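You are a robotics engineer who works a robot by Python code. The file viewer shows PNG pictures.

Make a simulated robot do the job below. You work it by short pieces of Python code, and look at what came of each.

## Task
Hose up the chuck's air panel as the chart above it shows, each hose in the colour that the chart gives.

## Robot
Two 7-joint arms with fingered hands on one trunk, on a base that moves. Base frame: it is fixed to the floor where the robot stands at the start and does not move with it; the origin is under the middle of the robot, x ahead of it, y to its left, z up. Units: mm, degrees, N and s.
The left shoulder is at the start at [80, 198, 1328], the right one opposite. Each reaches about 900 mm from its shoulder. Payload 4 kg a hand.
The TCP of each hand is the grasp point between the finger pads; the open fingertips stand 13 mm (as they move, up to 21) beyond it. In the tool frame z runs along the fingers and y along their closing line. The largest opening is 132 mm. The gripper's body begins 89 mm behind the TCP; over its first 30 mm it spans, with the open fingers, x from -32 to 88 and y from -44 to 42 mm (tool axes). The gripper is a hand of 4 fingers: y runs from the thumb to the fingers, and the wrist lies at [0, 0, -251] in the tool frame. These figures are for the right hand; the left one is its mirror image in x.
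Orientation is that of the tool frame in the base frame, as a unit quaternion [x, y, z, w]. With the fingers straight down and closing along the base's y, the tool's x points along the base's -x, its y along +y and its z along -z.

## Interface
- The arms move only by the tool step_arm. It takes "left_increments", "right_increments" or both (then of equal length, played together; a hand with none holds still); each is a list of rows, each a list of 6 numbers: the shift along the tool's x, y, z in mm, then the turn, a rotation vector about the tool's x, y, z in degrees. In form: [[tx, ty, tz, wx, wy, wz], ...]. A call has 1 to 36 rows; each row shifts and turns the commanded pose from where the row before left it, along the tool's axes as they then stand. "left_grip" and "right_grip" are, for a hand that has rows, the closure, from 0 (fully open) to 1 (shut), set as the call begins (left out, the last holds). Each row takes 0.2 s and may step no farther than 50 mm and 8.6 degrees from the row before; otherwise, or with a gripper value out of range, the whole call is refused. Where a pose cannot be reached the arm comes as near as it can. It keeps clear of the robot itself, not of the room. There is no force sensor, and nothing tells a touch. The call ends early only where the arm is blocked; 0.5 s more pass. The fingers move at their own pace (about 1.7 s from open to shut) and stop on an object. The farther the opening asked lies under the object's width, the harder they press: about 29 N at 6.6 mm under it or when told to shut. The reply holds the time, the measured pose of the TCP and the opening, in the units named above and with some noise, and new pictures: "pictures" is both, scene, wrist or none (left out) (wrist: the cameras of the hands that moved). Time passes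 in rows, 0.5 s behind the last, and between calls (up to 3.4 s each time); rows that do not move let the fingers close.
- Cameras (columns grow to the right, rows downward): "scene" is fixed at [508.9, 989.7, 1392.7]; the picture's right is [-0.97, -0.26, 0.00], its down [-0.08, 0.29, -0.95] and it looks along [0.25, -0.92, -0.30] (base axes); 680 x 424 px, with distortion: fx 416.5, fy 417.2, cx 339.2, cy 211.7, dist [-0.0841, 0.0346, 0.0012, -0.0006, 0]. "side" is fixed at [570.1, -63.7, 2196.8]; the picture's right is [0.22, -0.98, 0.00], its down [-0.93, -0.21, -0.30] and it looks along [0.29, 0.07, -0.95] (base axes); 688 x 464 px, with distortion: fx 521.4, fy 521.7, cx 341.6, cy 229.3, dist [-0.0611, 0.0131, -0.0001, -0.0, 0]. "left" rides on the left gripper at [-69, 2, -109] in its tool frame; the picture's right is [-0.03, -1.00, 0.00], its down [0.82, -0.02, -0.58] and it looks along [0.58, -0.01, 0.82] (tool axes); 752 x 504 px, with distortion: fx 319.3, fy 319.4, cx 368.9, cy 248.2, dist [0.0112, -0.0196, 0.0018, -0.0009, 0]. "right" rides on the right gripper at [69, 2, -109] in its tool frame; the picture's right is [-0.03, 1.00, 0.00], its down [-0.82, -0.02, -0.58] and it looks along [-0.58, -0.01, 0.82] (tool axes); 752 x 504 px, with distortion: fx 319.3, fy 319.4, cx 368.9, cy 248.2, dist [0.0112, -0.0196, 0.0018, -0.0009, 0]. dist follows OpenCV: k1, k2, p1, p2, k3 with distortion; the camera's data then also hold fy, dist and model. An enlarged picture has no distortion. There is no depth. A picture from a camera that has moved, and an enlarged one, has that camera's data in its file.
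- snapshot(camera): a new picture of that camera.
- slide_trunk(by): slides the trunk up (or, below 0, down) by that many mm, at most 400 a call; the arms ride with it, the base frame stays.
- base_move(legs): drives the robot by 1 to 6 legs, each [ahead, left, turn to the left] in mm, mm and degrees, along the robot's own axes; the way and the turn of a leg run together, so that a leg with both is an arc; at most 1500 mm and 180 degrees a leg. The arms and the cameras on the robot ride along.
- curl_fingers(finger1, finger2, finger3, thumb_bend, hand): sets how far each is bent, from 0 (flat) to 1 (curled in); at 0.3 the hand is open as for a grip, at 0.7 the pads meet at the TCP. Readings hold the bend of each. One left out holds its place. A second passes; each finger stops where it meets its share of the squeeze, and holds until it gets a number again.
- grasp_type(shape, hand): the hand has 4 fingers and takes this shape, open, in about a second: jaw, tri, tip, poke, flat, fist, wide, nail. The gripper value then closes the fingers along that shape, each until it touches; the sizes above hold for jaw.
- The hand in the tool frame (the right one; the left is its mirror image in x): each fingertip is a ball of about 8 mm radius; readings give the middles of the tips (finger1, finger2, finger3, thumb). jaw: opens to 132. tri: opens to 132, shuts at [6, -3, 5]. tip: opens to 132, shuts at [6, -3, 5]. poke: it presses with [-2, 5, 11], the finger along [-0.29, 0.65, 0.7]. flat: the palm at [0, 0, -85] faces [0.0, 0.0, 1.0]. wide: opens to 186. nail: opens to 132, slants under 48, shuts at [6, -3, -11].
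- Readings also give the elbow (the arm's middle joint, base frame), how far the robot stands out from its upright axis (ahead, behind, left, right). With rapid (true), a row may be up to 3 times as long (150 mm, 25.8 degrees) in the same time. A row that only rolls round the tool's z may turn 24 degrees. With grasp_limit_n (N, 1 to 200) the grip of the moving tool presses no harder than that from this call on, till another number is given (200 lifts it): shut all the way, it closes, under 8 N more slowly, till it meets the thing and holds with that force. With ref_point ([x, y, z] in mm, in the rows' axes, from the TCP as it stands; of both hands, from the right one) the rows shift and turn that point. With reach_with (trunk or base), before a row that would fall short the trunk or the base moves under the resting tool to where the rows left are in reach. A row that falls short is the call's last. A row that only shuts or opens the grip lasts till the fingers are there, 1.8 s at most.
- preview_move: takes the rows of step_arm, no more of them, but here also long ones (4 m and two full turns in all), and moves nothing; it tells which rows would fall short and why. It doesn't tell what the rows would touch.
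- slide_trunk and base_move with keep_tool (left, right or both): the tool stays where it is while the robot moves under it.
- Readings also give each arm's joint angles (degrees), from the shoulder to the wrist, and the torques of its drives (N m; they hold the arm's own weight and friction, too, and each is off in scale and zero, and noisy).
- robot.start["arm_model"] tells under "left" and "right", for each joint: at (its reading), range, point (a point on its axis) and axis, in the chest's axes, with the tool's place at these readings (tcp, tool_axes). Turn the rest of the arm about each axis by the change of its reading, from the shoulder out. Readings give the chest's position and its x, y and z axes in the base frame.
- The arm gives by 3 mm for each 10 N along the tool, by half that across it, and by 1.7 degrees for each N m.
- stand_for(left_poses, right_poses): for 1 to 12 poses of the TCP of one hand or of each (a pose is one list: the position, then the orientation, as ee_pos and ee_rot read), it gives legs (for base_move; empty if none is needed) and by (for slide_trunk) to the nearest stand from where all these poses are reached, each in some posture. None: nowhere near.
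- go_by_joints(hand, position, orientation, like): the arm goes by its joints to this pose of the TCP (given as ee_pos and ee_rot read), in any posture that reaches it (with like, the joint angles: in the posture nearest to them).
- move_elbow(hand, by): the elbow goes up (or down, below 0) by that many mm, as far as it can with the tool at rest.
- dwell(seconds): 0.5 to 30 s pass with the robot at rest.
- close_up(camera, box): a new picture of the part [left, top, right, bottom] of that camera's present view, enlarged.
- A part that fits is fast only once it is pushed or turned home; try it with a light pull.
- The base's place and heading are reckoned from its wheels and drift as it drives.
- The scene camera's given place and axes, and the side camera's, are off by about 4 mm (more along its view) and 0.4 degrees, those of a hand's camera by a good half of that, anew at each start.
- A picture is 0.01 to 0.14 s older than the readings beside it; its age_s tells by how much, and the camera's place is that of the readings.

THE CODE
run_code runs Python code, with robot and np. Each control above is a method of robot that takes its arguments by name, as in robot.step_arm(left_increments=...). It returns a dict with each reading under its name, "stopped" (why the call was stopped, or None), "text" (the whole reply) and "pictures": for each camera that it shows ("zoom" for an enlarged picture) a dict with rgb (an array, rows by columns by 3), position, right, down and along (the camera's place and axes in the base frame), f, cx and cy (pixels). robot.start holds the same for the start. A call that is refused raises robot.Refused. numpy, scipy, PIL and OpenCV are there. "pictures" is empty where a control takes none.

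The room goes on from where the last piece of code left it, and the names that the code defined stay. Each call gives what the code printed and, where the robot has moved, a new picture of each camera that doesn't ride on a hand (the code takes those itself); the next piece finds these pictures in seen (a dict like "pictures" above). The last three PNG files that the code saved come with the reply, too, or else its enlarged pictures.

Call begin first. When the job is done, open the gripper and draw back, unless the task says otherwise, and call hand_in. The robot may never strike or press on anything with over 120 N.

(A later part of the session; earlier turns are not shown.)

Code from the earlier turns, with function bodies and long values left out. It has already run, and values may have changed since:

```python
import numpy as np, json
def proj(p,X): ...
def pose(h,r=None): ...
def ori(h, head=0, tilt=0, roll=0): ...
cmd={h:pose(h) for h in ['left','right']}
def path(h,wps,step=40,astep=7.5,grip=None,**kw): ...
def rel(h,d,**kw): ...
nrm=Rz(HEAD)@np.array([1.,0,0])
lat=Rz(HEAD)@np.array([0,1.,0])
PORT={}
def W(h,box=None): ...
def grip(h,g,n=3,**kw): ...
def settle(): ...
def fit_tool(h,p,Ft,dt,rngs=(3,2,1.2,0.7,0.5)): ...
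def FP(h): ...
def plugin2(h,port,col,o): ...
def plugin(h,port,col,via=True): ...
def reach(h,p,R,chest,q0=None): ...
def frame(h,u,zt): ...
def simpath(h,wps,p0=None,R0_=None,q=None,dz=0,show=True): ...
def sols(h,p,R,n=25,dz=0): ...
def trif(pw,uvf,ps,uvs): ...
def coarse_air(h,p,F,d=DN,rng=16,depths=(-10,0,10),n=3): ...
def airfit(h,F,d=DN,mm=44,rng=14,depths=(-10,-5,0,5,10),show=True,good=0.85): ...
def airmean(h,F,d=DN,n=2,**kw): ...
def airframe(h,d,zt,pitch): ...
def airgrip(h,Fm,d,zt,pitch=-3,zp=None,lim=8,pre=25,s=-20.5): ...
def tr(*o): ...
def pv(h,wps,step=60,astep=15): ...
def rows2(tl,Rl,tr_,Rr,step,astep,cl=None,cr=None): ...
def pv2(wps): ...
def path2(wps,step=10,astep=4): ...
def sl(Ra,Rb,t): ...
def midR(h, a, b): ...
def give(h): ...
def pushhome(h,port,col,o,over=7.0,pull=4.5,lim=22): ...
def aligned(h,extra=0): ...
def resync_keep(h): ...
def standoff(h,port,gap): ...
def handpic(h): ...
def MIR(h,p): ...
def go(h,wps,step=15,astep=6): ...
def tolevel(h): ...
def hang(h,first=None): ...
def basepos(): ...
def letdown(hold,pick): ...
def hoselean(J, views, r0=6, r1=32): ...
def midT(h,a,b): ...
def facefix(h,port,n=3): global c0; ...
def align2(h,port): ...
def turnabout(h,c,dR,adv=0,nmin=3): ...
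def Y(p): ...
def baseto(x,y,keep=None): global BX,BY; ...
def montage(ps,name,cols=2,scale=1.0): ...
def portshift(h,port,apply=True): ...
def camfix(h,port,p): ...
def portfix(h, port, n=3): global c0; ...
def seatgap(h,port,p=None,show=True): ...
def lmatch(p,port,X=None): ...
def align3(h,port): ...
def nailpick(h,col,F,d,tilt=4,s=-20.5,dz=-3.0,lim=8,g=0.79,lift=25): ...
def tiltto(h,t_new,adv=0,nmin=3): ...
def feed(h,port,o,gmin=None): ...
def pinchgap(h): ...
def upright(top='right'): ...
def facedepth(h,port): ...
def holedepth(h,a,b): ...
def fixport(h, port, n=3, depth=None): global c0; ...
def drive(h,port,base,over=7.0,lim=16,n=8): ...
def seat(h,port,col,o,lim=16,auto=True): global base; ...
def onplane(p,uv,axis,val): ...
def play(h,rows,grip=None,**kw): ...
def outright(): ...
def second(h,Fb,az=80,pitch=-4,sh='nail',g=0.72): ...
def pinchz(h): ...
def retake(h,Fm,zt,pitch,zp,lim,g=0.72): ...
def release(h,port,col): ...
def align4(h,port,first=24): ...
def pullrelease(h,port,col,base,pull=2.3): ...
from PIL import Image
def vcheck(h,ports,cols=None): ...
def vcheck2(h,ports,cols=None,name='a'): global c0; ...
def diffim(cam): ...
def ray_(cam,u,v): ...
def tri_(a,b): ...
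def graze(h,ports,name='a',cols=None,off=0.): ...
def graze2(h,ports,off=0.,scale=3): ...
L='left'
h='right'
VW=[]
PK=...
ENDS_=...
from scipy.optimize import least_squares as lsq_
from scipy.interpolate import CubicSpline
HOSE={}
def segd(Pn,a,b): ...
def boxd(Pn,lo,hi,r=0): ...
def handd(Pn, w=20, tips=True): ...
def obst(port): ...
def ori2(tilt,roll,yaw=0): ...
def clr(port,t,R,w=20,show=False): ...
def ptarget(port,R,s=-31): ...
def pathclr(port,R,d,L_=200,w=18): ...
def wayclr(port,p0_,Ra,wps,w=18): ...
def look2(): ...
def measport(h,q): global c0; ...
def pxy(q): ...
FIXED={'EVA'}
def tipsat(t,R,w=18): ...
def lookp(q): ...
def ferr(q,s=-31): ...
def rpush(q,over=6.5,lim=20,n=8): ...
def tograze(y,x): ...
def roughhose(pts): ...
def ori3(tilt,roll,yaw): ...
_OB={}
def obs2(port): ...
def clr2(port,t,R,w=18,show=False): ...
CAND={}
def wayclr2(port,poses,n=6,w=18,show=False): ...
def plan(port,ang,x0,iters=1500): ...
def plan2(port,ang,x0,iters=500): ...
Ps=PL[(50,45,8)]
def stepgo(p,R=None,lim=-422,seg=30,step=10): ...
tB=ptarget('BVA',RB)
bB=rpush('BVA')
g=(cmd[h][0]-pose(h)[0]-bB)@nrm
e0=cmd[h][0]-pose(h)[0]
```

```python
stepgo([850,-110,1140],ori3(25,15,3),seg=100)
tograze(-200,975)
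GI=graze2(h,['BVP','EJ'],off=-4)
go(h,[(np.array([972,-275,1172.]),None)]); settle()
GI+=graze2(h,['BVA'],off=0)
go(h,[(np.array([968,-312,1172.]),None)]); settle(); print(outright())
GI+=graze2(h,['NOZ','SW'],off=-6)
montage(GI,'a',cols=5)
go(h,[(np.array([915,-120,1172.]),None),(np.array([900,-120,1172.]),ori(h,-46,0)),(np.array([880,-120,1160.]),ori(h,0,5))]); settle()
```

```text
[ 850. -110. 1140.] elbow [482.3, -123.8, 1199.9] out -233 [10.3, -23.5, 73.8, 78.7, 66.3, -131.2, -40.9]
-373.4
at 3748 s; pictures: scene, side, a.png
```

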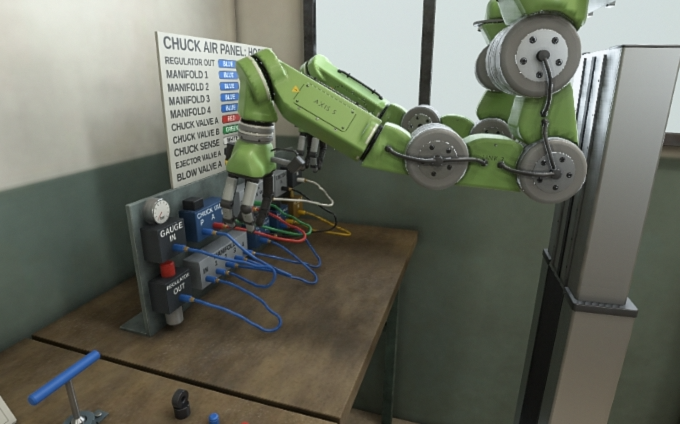

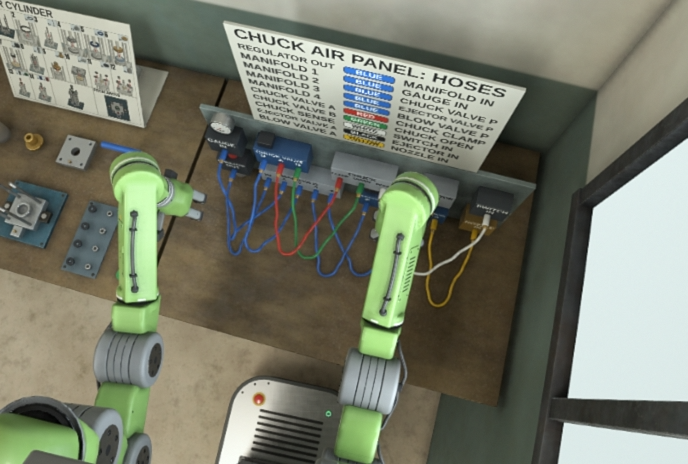

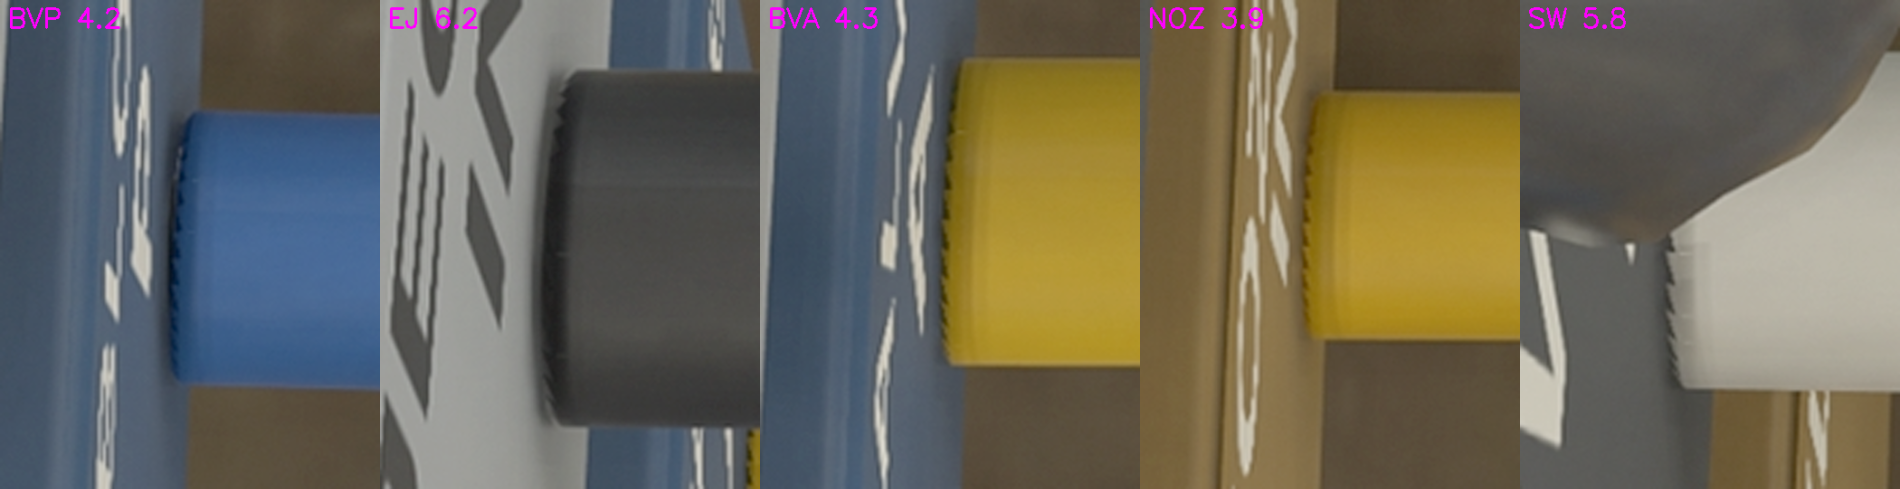

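```python
go(h,[(np.array([860,-200,1160.]),ori(h,0,8))]); settle()
grip(L,0.0,4,grasp_limit_n=200)
VW2=[]
for p_,R_ in (([870,290,1150.],ori(L,0,-3)),([870,190,1150.],ori(L,0,-3)),([870,90,1150.],ori(L,0,-3))):
    go(L,[(np.array(p_),R_)]); settle(); VW2.append(W(L))
grip(L,0.86,4); go(L,[(np.array([860,330,1150.]),ori(L,0,10))]); settle()
montage([v['rgb'][::-1,::-1] for v in VW2],'a',cols=2)
```

```text
at 3768 s; pictures: scene, side, a.png
```

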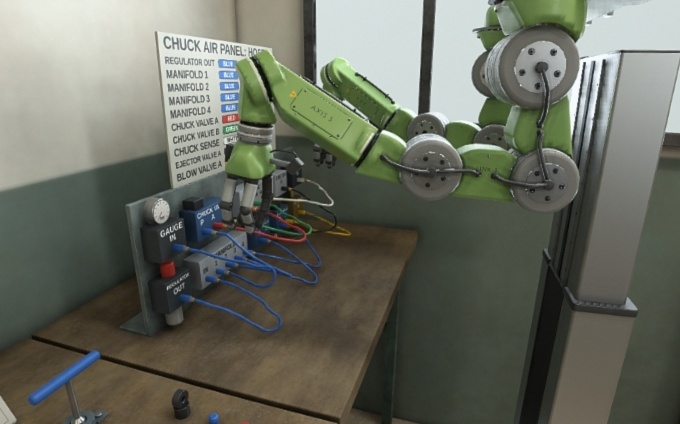

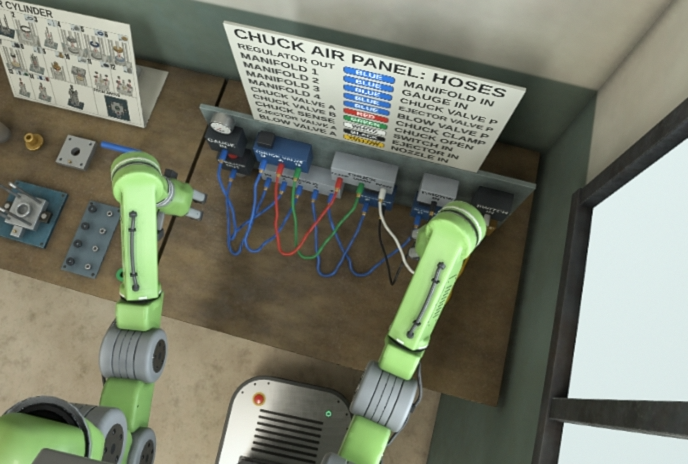

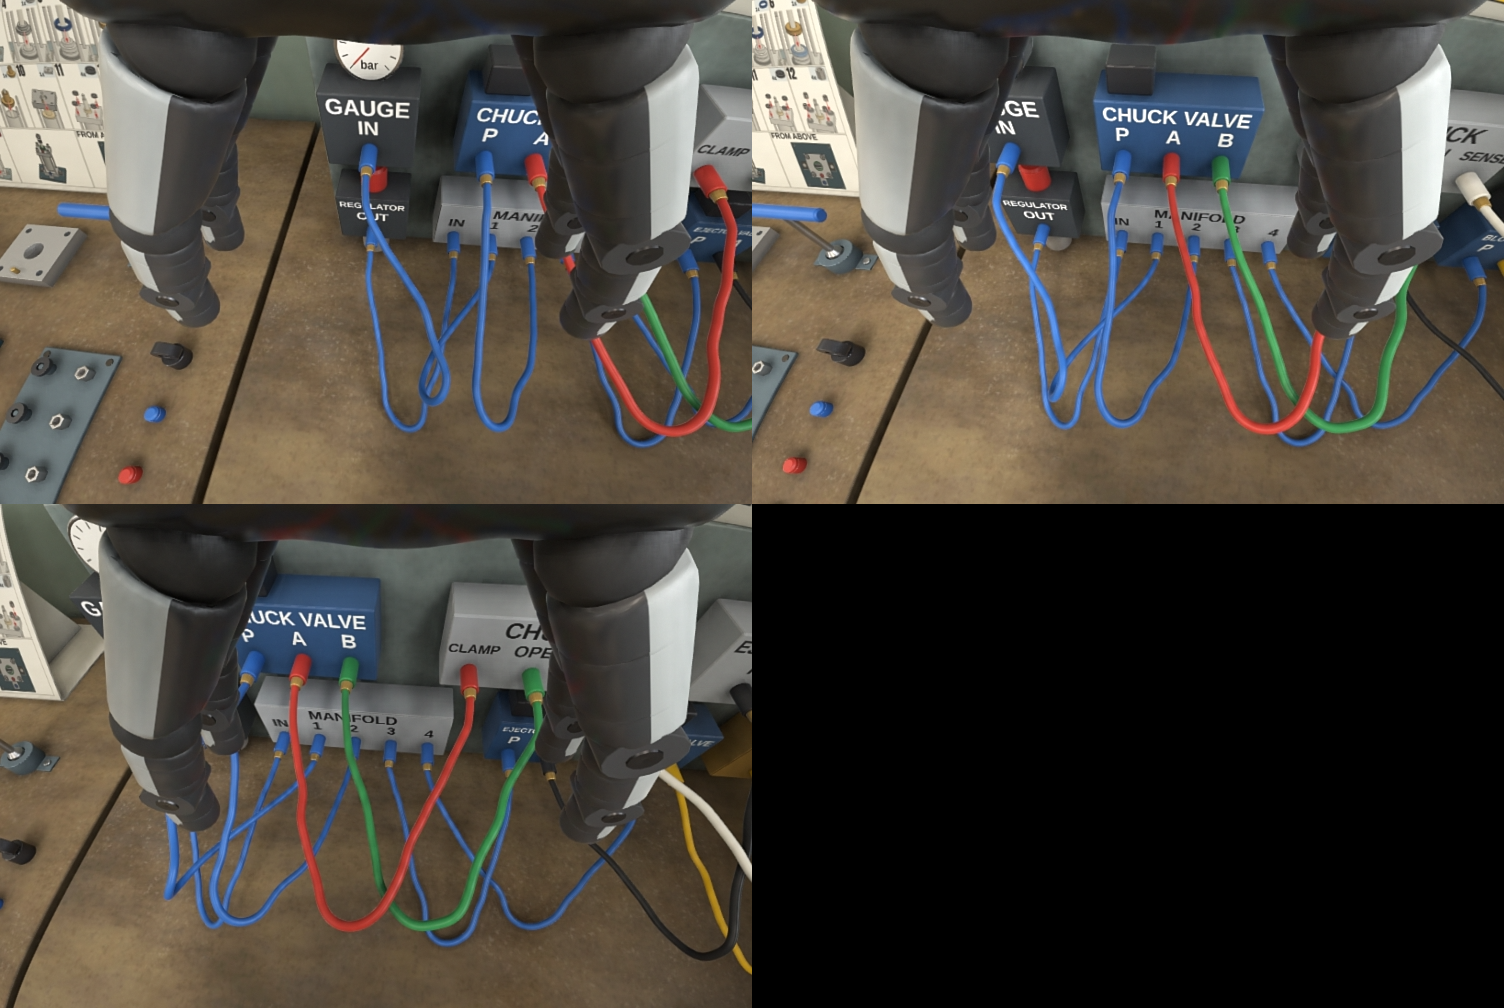

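```python
PK2={'b2':[[(529,268),(533,320),(530,370),(520,388),(515,412),(498,428),(481,410),(476,370),(481,300),(485,240),(487,190)],[(1192,275),(1191,310),(1178,350),(1168,375),(1155,390),(1143,412),(1123,424),(1105,412),(1098,380),(1106,320),(1113,260),(1117,190)],[(350,780),(330,825),(305,868),(282,887),(265,910),(242,923),(222,912),(219,880),(232,830),(234,770),(243,690)]],
'b1':[[(490,270),(470,305),(440,338),(428,365),(422,390),(432,403),(446,385),(437,350),(428,310),(405,275),(385,245),(367,200),(366,178)],[(1155,262),(1140,285),(1105,320),(1075,350),(1058,370),(1052,398),(1063,380),(1058,340),(1052,300),(1030,265),(1010,232),(998,200),(1002,178)],[(314,765),(295,788),(255,822),(215,848),(190,870),(170,897),(175,860),(173,820)]],
'b3':[[(597,355),(612,395),(620,425),(642,441),(665,432)],[(1232,272),(1245,310),(1258,355),(1274,400),(1280,430),(1300,443),(1322,428),(1337,390),(1350,345)],[(390,772),(400,820),(415,880),(425,905),(430,932),(448,943),(468,928),(485,880),(500,835),(510,780)]],
'b4':[[(640,322),(665,355)],[(1273,272),(1285,295),(1320,345),(1352,392),(1365,418),(1385,427),(1410,416),(1435,375),(1455,345),(1475,315),(1480,288)],[(428,775),(440,805),(470,855),(497,890),(510,917),(532,927),(557,915),(585,880),(610,855),(630,825)]]}
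ENDS_.update({'b2':('M2','CVP',(830,200,980)),'b1':('M1','GAUGE',(850,250,980))})
def fithose(k,views,pks,X0=None):
    a,b,ap=ENDS_[k]; A_=pxy(a)-35*nrm; B_=pxy(b)-35*nrm; ap=np.array(ap,float); N_=17; t_=np.linspace(0,1,N_); s_=np.sin(np.pi*t_)[:,None]
    X0=A_+(B_-A_)*(0.5-0.5*np.cos(np.pi*t_))[:,None]+s_*(ap-(A_+B_)/2)
    obs=[np.array([[751-(u-(752 if i%3==1 else 0)),503-(v-(504 if i%3==2 else 0))] for u,v in pks[i]],float) for i in range(len(views))]
    def res(x):
        X=np.vstack([A_,x.reshape(-1,3),B_]); C=CubicSpline(t_,X)(np.linspace(0,1,65)); out=[]
        for i in range(len(views)):
            U=proj(views[i],C); a0=U[:-1]; d=U[1:]-a0; w=obs[i][:,None]-a0[None]; tt=np.clip((w*d).sum(2)/(d*d).sum(1),0,1); out.append(np.sqrt(((w-tt[...,None]*d)**2).sum(2).min(1)+0.3))
        L_=np.linalg.norm(np.diff(X,axis=0),axis=1); out.append((L_-23.4)*1.0); out.append((np.diff(X,2,axis=0)*[0.25,0.25,0.5]).ravel())
        out.append((X[1]-X[0]+23.4*nrm)*0.3); out.append((X[-2]-X[-1]+23.4*nrm)*0.3)
        return np.concatenate(out)
    s=lsq_(res,X0[1:-1].ravel(),loss='soft_l1',f_scale=3,max_nfev=80); X=np.vstack([A_,s.x.reshape(-1,3),B_]); HOSE[k]=CubicSpline(t_,X)(np.linspace(0,1,65))
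    print(k,'len %.0f'%np.linalg.norm(np.diff(X,axis=0),axis=1).sum(),'cost %.0f'%s.cost,np.round(X[::2]).astype(int).tolist())
ENDS_['b3']=('M3','EVP',(830,20,895))
for k in ('b2','b1'): fithose(k,VW2,PK2[k])
for k in ('b3','b4'): fithose(k,VW+VW2,PK[k]+PK2[k])
_OB.clear()
for port in ('EVP','M4','M3'):
    out=[]
    for tilt in range(35,91,5):
        for roll in range(-100,101,10):
            for yaw in(-12,-6,0,6,12):
                R=ori3(tilt,roll,yaw); out.append((clr2(port,ptarget(port,R),R),tilt,roll,yaw))
    out.sort(reverse=True); CAND[port]=out[:40]; print(port)
    for c,tilt,roll,yaw in out[:8]:
        R=ori3(tilt,roll,yaw); t=ptarget(port,R); print('  ',tilt,roll,yaw,[(float(a),b,c) for a,b,c in clr2(port,t,R,show=True)[:3]],'wrist',np.round(t-251*R[:,2]))
```

```text
b2 len 378 cost 60 [[988, 132, 956], [941, 138, 957], [897, 153, 963], [857, 177, 974], [828, 206, 990], [866, 220, 1006], [909, 216, 1027], [949, 213, 1051], [992, 211, 1071]]
b1 len 377 cost 140 [[990, 174, 956], [950, 198, 957], [914, 228, 965], [878, 247, 986], [837, 258, 1004], [879, 253, 1019], [920, 267, 1038], [955, 295, 1055], [997, 311, 1071]]
b3 len 384 cost 157 [[986, 90, 956], [948, 75, 931], [906, 62, 911], [862, 49, 895], [824, 28, 888], [852, -5, 901], [894, -19, 921], [934, -37, 939], [979, -44, 956]]
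b4 len 388 cost 128 [[984, 48, 956], [941, 29, 942], [905, 0, 924], [871, -28, 903], [840, -59, 896], [864, -98, 906], [897, -131, 919], [931, -163, 933], [969, -179, 956]]
EVP
   70 50 -6 [(6.8, 'table', 'hand'), (6.9, 'black', 'fing'), (10.9, 'black', 'palm')] wrist [ 736.  -70. 1021.]
   70 60 -6 [(6.3, 'b3', 'fing'), (6.5, 'table', 'hand'), (9.9, 'black', 'palm')] wrist [ 735.  -81. 1014.]
   70 50 -12 [(4.6, 'b3', 'fing'), (11.8, 'face', 'hand'), (12.1, 'table', 'hand')] wrist [ 740.  -54. 1041.]
   75 40 -12 [(4.5, 'table', 'hand'), (7.3, 'b3', 'fing'), (12.2, 'face', 'hand')] wrist [ 737.  -24. 1027.]
   70 40 -12 [(4.4, 'black', 'fing'), (11.8, 'face', 'hand'), (12.4, 'table', 'hand')] wrist [ 741.  -39. 1043.]
   65 70 -6 [(3.8, 'black', 'palm'), (4.1, 'b3', 'fing'), (9.8, 'black', 'wrist')] wrist [ 741. -110. 1011.]
   75 60 -6 [(3.5, 'b3', 'fing'), (3.8, 'table', 'hand'), (13.3, 'b4', 'palm')] wrist [ 731.  -61. 1003.]
   75 50 -6 [(3.4, 'table', 'hand'), (8.7, 'b3', 'fing'), (9.2, 'b3', 'cam')] wrist [ 731.  -53. 1007.]
M4
   50 70 -6 [(1.0, 'b3', 'fing'), (12.2, 'b3', 'palm'), (13.2, 'face', 'hand')] wrist [ 775.  -76. 1028.]
   55 70 0 [(0.5, 'b4', 'fing'), (5.1, 'b3', 'palm'), (7.4, 'table', 'hand')] wrist [ 762.  -66. 1001.]
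   50 70 0 [(-0.1, 'b4', 'fing'), (3.9, 'b3', 'palm'), (8.5, 'black', 'wrist')] wrist [ 774.  -84. 1007.]
   35 50 6 [(-0.1, 'b4', 'fing'), (0.8, 'green', 'palm'), (7.8, 'black', 'wrist')] wrist [ 820. -108. 1071.]
   45 70 -12 [(-0.7, 'b3', 'fing'), (5.6, 'green', 'palm'), (10.7, 'face', 'hand')] wrist [ 792.  -87. 1051.]
   50 60 -6 [(-0.8, 'b4', 'fing'), (4.2, 'green', 'palm'), (13.2, 'face', 'hand')] wrist [ 776.  -62. 1050.]
   55 60 -6 [(-1.0, 'b3', 'fing'), (5.1, 'green', 'palm'), (13.3, 'face', 'hand')] wrist [ 765.  -44. 1042.]
   55 60 0 [(-1.1, 'b3', 'fing'), (9.1, 'table', 'hand'), (13.1, 'b4', 'palm')] wrist [ 763.  -56. 1022.]
M3
   55 80 -6 [(0.6, 'b3', 'fing'), (9.6, 'b4', 'palm'), (13.3, 'face', 'hand')] wrist [ 765.  -26. 1001.]
   60 80 0 [(0.4, 'table', 'wrist'), (1.9, 'b3', 'fing'), (6.3, 'table', 'hand')] wrist [754. -10. 975.]
   50 90 -6 [(0.4, 'b3', 'fing'), (1.6, 'b4', 'palm'), (2.6, 'table', 'wrist')] wrist [777. -51. 978.]
   90 -90 12 [(-0.3, 'pM4', 'fing'), (8.7, 'green', 'wrist'), (11.2, 'green', 'palm')] wrist [ 739.   84. 1009.]
   60 70 -6 [(-0.6, 'b2', 'fing'), (7.9, 'green', 'wrist'), (11.9, 'table', 'hand')] wrist [ 756.    3. 1017.]
   50 80 -12 [(-0.9, 'b3', 'fing'), (9.4, 'b4', 'palm'), (10.8, 'face', 'hand')] wrist [ 780.  -41. 1025.]
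   55 90 -6 [(-1.0, 'b3', 'fing'), (3.8, 'table', 'wrist'), (10.2, 'b4', 'palm')] wrist [765. -32. 979.]
   90 -90 6 [(-1.7, 'b3', 'fing'), (7.6, 'table', 'wrist'), (13.8, 'table', 'hand')] wrist [735.  84. 983.]
at 3768 s; pictures: none, as the robot has not moved
```

```python
def plan3(port,ang,iters=600):
    R=ori3(*ang); t=ptarget(port,R); z=-R[:,2]; zz=np.array([z[0],z[1],0.12]); zz/=np.linalg.norm(zz)
    x0=[20*zz+[0,0,3],70*zz+[0,0,5],140*zz+[0,0,5],190*zz+[0,0,30],190*zz+[0,0,130]]
    return plan2(port,ang,x0,iters)
PLN={}
for port,angs in (('EVP',[(70,50,-6),(68,52,-9),(60,0,-12)]),('M4',[(50,70,-6),(52,68,-4),(50,62,-3)]),('M3',[(55,80,-6),(56,75,-8),(52,80,-9)])):
    for ang in angs:
        x,Ps_=plan3(port,ang); PLN[port,ang]=Ps_; print(port,ang,np.round(x).astype(int).tolist(),'end',np.round(Ps_[-1][0])); print('   ',[(float(a),b,c) for a,b,c in wayclr2(port,Ps_,show=True)])
```

```text
EVP (70, 50, -6) [[-10, 1, 1], [-58, -27, 1], [-79, -10, 28], [-91, -14, 98], [-96, -6, 131]] end [ 876.  -38. 1078.]
    [(6.8, 'table', 'hand'), (4.3, 'b3', 'fing'), (5.9, 'black', 'fing'), (17.7, 'green', 'fing'), (20.8, 'green', 'fing')]
EVP (68, 52, -9) [[-18, -11, -4], [-56, -18, -2], [-70, -19, 20], [-88, -23, 91], [-99, -26, 130]] end [ 873.  -56. 1079.]
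    [(6.2, 'black', 'fing'), (5.9, 'b3', 'fing'), (5.9, 'b3', 'fing'), (9.2, 'black', 'fing'), (26.4, 'green', 'fing')]
EVP (60, 0, -12) [[-21, 0, 5], [-96, 2, 47], [-98, 1, 52], [-117, -1, 88], [-135, -1, 130]] end [ 835.  -42. 1073.]
    [(1.0, 'b4', 'fing'), (1.9, 'b3', 'fing'), (10.9, 'green', 'fing'), (8.2, 'green', 'fing'), (18.7, 'green', 'fing')]
M4 (50, 70, -6) [[-18, -15, 16], [-62, -50, 26], [-79, -65, 38], [-102, -87, 85], [-107, -92, 130]] end [ 866.  -34. 1084.]
    [(1.0, 'b3', 'fing'), (1.3, 'b4', 'fing'), (8.0, 'green', 'fing'), (7.8, 'green', 'fing'), (15.7, 'green', 'fing')]
M4 (52, 68, -4) [[-18, -14, 3], [-48, -31, 18], [-104, -70, 38], [-118, -69, 70], [-131, -73, 130]] end [ 843.  -14. 1083.]
    [(1.8, 'b4', 'fing'), (1.8, 'b4', 'fing'), (8.3, 'b3', 'fing'), (11.0, 'green', 'fing'), (8.3, 'green', 'fing')]
M4 (50, 62, -3) [[-12, -3, -4], [-61, -44, 21], [-94, -71, 52], [-103, -75, 77], [-108, -84, 130]] end [ 865.  -26. 1082.]
    [(-1.6, 'b4', 'fing'), (0.6, 'b4', 'fing'), (8.1, 'green', 'fing'), (8.6, 'green', 'fing'), (8.5, 'green', 'fing')]
M3 (55, 80, -6) [[7, -3, 15], [-51, -33, 13], [-91, -82, 25], [-115, -114, 52], [-127, -114, 130]] end [ 850.  -12. 1086.]
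    [(0.6, 'b3', 'fing'), (1.7, 'b3', 'fing'), (7.9, 'b4', 'fing'), (8.7, 'green', 'fing'), (8.0, 'green', 'fing')]
M3 (56, 75, -8) [[-14, -13, 9], [-67, -39, 12], [-117, -64, 18], [-162, -93, 54], [-151, -95, 130]] end [ 826.    7. 1085.]
    [(-0.4, 'b3', 'fing'), (2.8, 'b3', 'fing'), (8.4, 'green', 'fing'), (8.0, 'green', 'fing'), (8.2, 'green', 'fing')]
M3 (52, 80, -9) [[-11, -14, 12], [-79, -64, 13], [-98, -79, 23], [-122, -104, 53], [-128, -124, 130]] end [ 848.  -22. 1087.]
    [(-0.0, 'b3', 'fing'), (0.5, 'b4', 'fing'), (8.2, 'green', 'fing'), (8.0, 'green', 'fing'), (8.1, 'green', 'fing')]
at 3768 s; pictures: none, as the robot has not moved
```

```python
def goin(port,Ps_,via=True):
    R=Ps_[0][1]; top=Ps_[-1][0]+[0,0,35]
    wps=([(np.array([850,-110,1145.]),ori3(25,15,0))] if via else [])+[(top,R)]+[(p,None) for p,_ in Ps_[::-1]]
    print('way',[(float(a),b,c) for a,b,c in wayclr2(port,[cmd[h]]+[(p,R if r is None else r) for p,r in wps],show=True)])
    if not pv(h,wps): raise RuntimeError('preview')
    if via: stepgo(wps[0][0],wps[0][1],seg=200)
    stepgo(top,R,seg=200)
    for p,_ in Ps_[:1:-1]: stepgo(p,seg=200,step=8)
    settle(); print('err',cmd[h][0]-pose(h)[0])
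PsE=PLN['EVP',(68,52,-9)]
goin('EVP',PsE); XP=measport(h,'EVP'); lookp('EVP')
```

```text
way [(113.0, 'face', 'hand'), (60.6, 'white', 'fing'), (42.7, 'white', 'fing'), (26.4, 'green', 'fing'), (9.2, 'black', 'fing'), (5.9, 'b3', 'fing'), (5.9, 'b3', 'fing'), (6.2, 'black', 'fing')]
[ 850. -110. 1145.] elbow [484.1, -120.7, 1201.2] out -226 [9.2, -26.5, 82.5, 73.2, 64.9, -131.5, -37.3]
[ 873.  -56. 1114.] elbow [341.9, -112.6, 1133.0] out -185 [-2.3, -43.9, 51.1, 102.6, 23.4, -47.2, -32.7]
[ 873.  -56. 1079.] elbow [332.5, -110.6, 1134.9] out -185 [-2.3, -43.2, 47.5, 98.5, 23.0, -39.2, -37.2]
[ 884.  -53. 1039.] elbow [343.4, -113.1, 1135.5] out -185 [-3.1, -39.1, 43.7, 91.2, 22.2, -31.1, -41.1]
[901. -50. 969.] elbow [366.9, -111.6, 1120.4] out -185 [-3.7, -29.7, 34.6, 80.5, 25.4, -19.3, -51.0]
[916. -49. 946.] elbow [385.4, -110.6, 1112.9] out -185 [-3.5, -24.3, 30.2, 76.5, 29.6, -16.2, -56.9]
err [ 1.26  1.32 -2.14]
EVP [1014.58  -45.76  955.85] vs [1013.46  -45.7   955.85] [0.37, 0.37]
finger point - ferrule [-57.56 -20.16   2.51]
at 3780 s; pictures: scene, side, a.png
```

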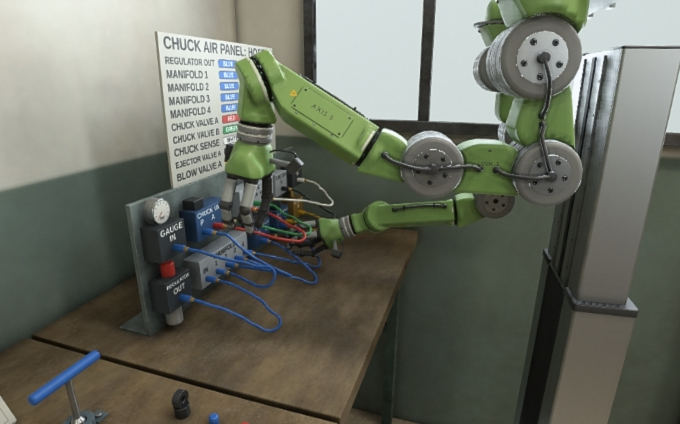

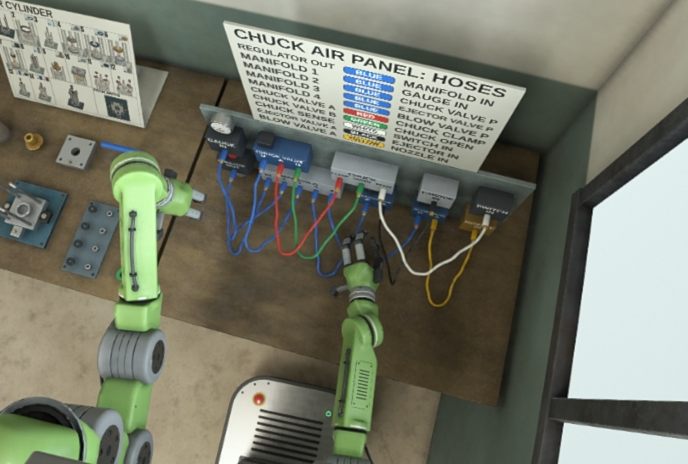

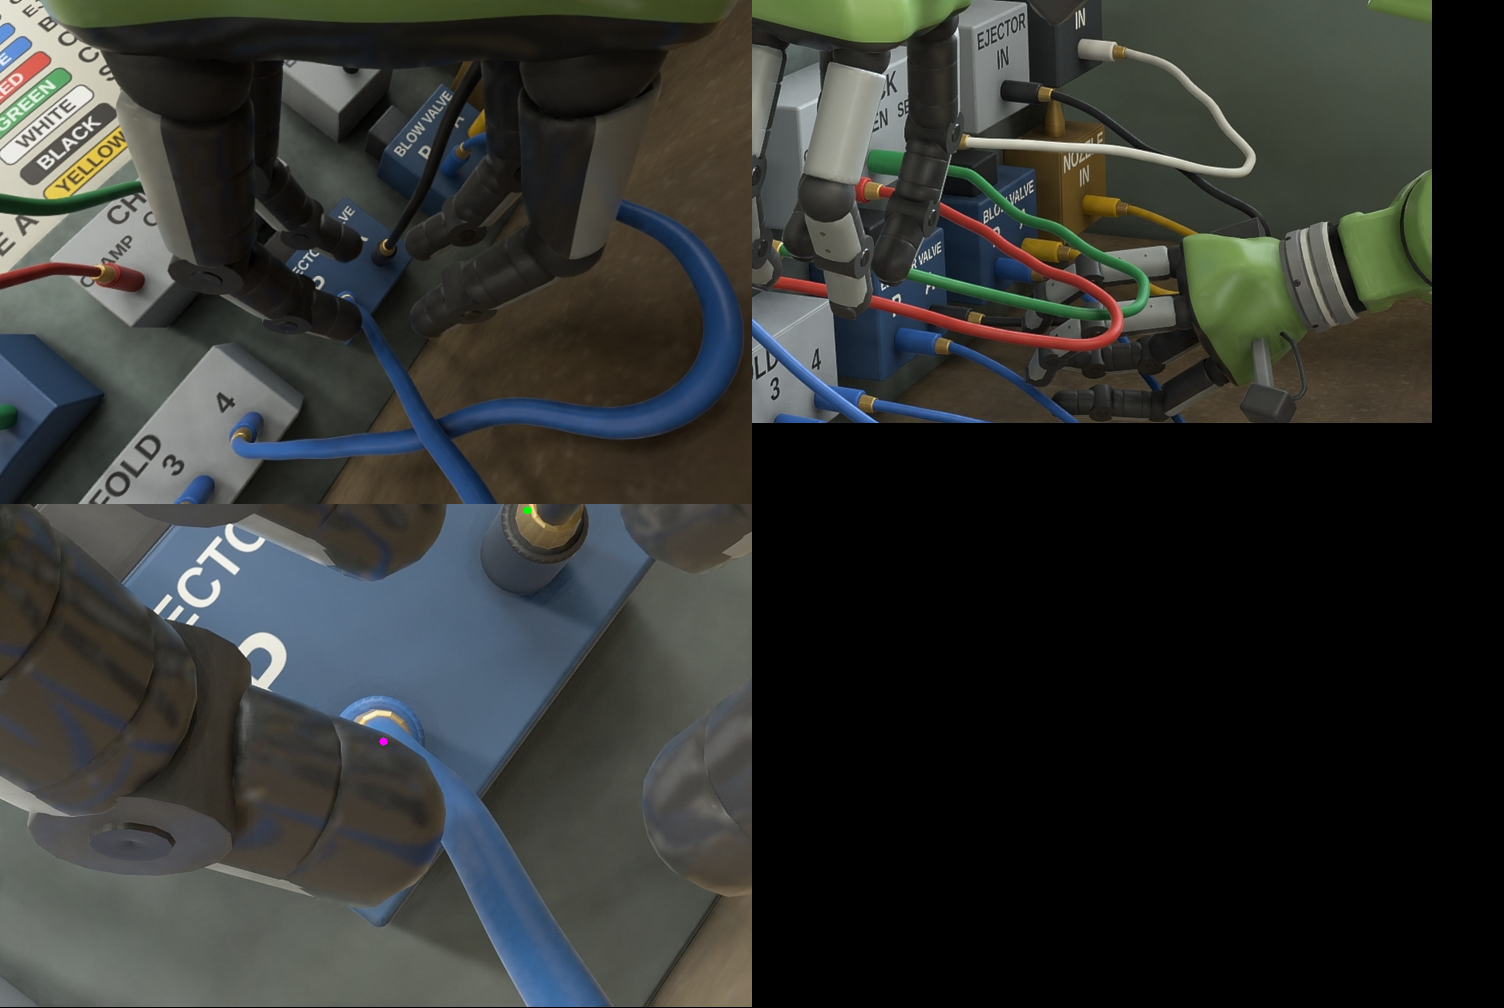

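```python
def nearin(port,Ps_,X=None):
    R=Ps_[0][1]
    if X is not None: PORT[port]=np.array(X,float); FIXED.add(port); _OB.clear()
    t=ptarget(port,R); d1=Ps_[1][0]-Ps_[0][0]; e0=cmd[h][0]-pose(h)[0]
    path(h,[(t+d1+e0,None,6),(t+0.4*d1-2*nrm+e0,None,4)]); settle(); print(cmd[h][0]-pose(h)[0]-e0)
    measport(h,port); print(ferr(port,-32)); lookp(port)
def lastin(port):
    for it in range(2):
        e,m=ferr(port,-32); print(e,m); rel(h,e*(1 if it==0 else 0.7),step=3); settle()
    print(ferr(port,-32)); lookp(port)
nearin('EVP',PsE,[1012.6,-45.3,955.9])
```

```text
[-1.    1.34 -1.24]
EVP [1012.6  -45.3  955.9] vs [1012.6  -45.3  955.9] [0.35, 0.35]
(array([6.65, 5.71, 1.17]), np.float32(0.34496516))
finger point - ferrule [-7.65 -5.66 -1.17]
at 3783 s; pictures: scene, side, a.png
```

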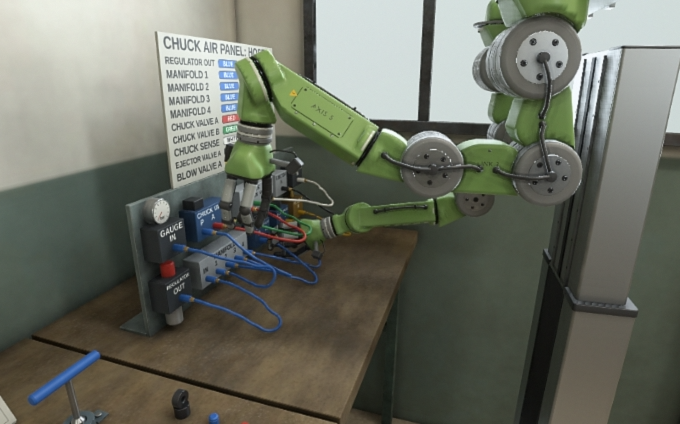

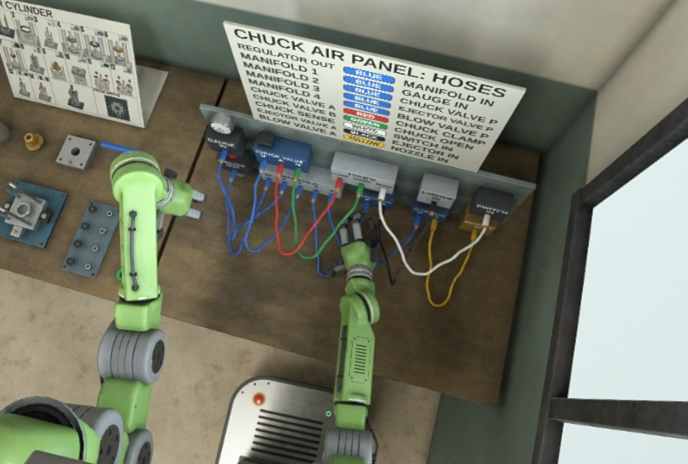

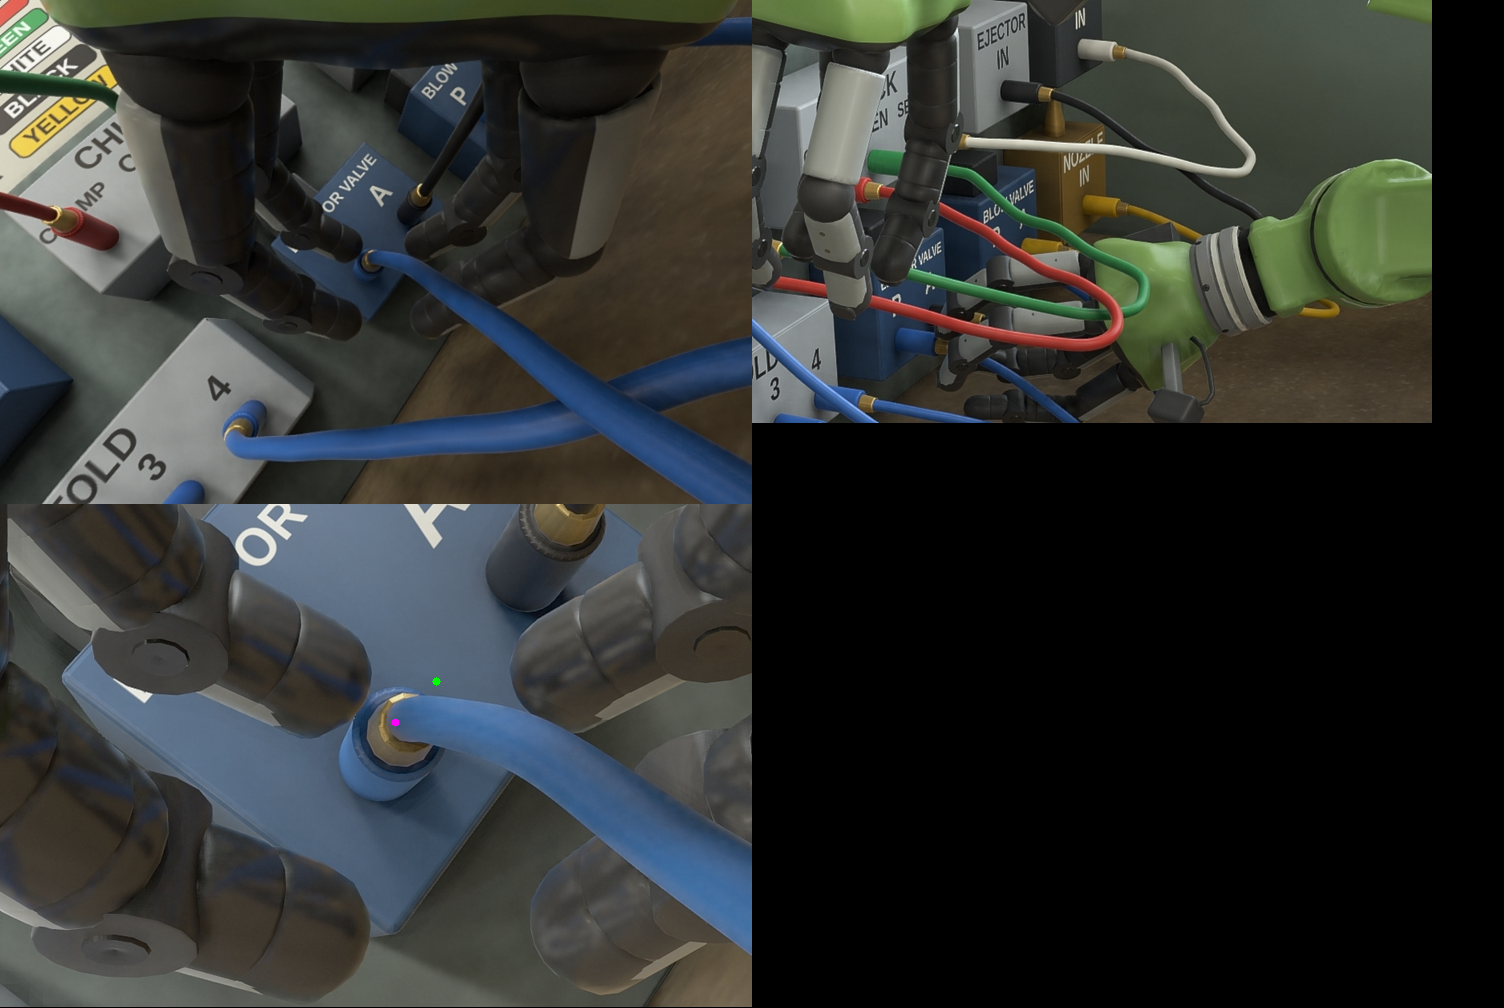

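```python
XA=measport(h,'EVA'); print(lat)
PORT['EVP']=XA+42*lat; print(PORT['EVP'])
e,m=ferr('EVP',-32); print(e,m)
rel(h,e-(e@nrm)*0.6*nrm,step=3); settle()
XA=measport(h,'EVA'); PORT['EVP']=XA+42*lat
e,m=ferr('EVP',-32); print(e,m); rel(h,e,step=3); settle()
print(ferr('EVP',-32)); lookp('EVP')
```

```text
EVA [1009.14  -88.05  954.82] vs [1010.26  -86.85  955.98] [0.98, 0.98]
[0.05 1.   0.  ]
[1011.18  -46.1   954.82]
[5.24 4.91 0.09] 0.34583977
EVA [1008.45  -88.9   954.47] vs [1010.26  -86.85  955.98] [0.98, 0.98]
[ 3.2  -1.03 -0.04] 0.1948357
(array([-1.04, -0.53, -1.21]), np.float32(0.20111668))
finger point - ferrule [0.04 0.58 1.21]
at 3786 s; pictures: scene, side, a.png
```

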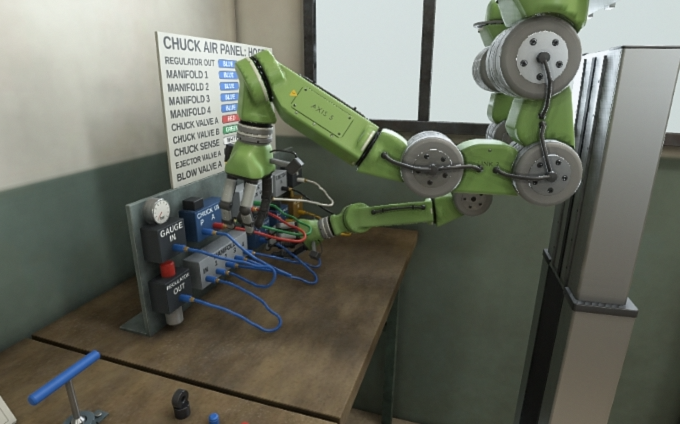

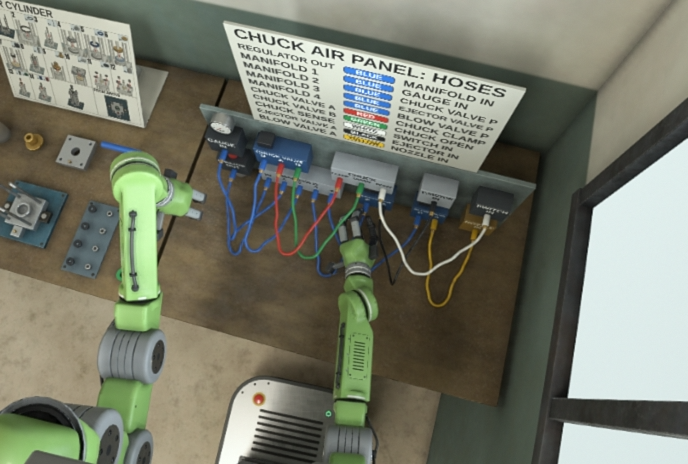

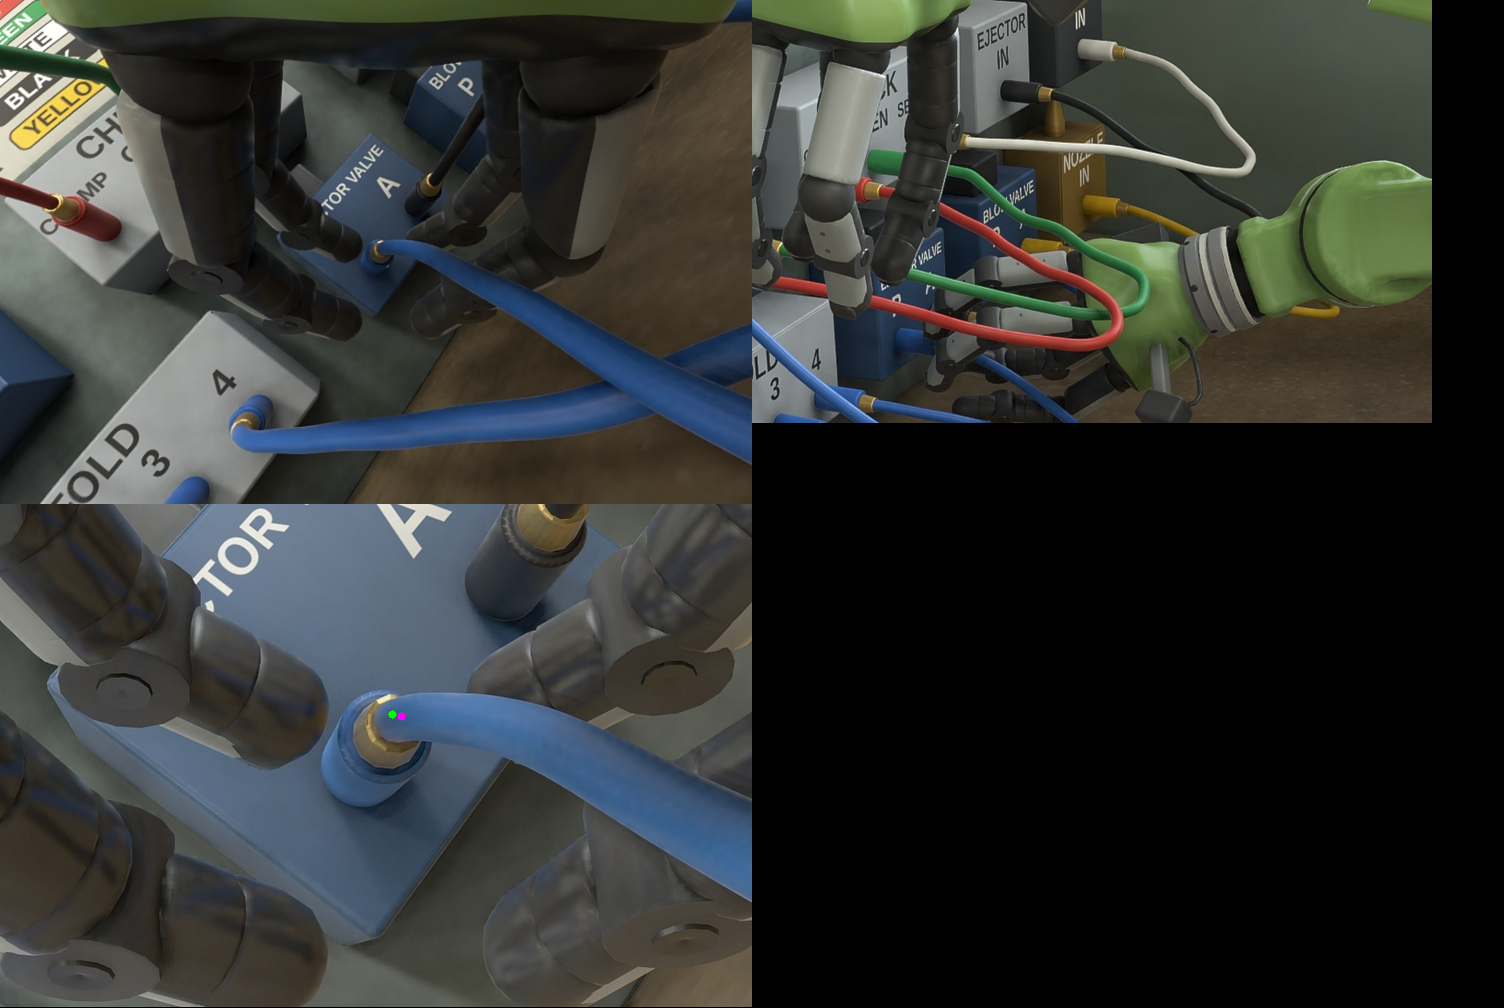

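```python
bP=rpush('EVP')
```

```text
width 0.0 e [-0.39  1.37 -4.33] [0.7, 7.86, 9.53, 7.0, 0.17, 0.67, 0.0]
0 adv -0.4 give [ 1.9 -0.9 -0.5] 0.0 [0.5, 7.8, 9.32, 6.27, 0.07, 0.58, 0.06] None
1 adv -0.2 give [ 3.2 -1.1 -0.3] 0.0 [1.28, 8.35, 9.32, 5.87, 0.14, 0.5, 0.07] None
2 adv -0.1 give [ 4.6 -1.1 -0.4] 0.0 [2.57, 9.86, 10.2, 6.47, 0.09, 0.75, 0.08] None
3 adv 1.0 give [ 5.  -1.2  1.8] 0.0 [2.56, 10.18, 10.15, 6.16, 0.06, 0.75, 0.1] None
4 adv 1.2 give [ 6.2 -1.5  1.6] 0.0 [2.76, 11.03, 11.51, 7.06, -0.09, 0.9, 0.16] None
5 adv 1.5 give [ 7.5 -1.3  1.7] 0.0 [3.18, 12.58, 11.26, 6.63, -0.03, 0.98, 0.11] None
finger point - ferrule [-0.61  2.38  2.65]
at 3792 s; pictures: scene, side, a.png
```

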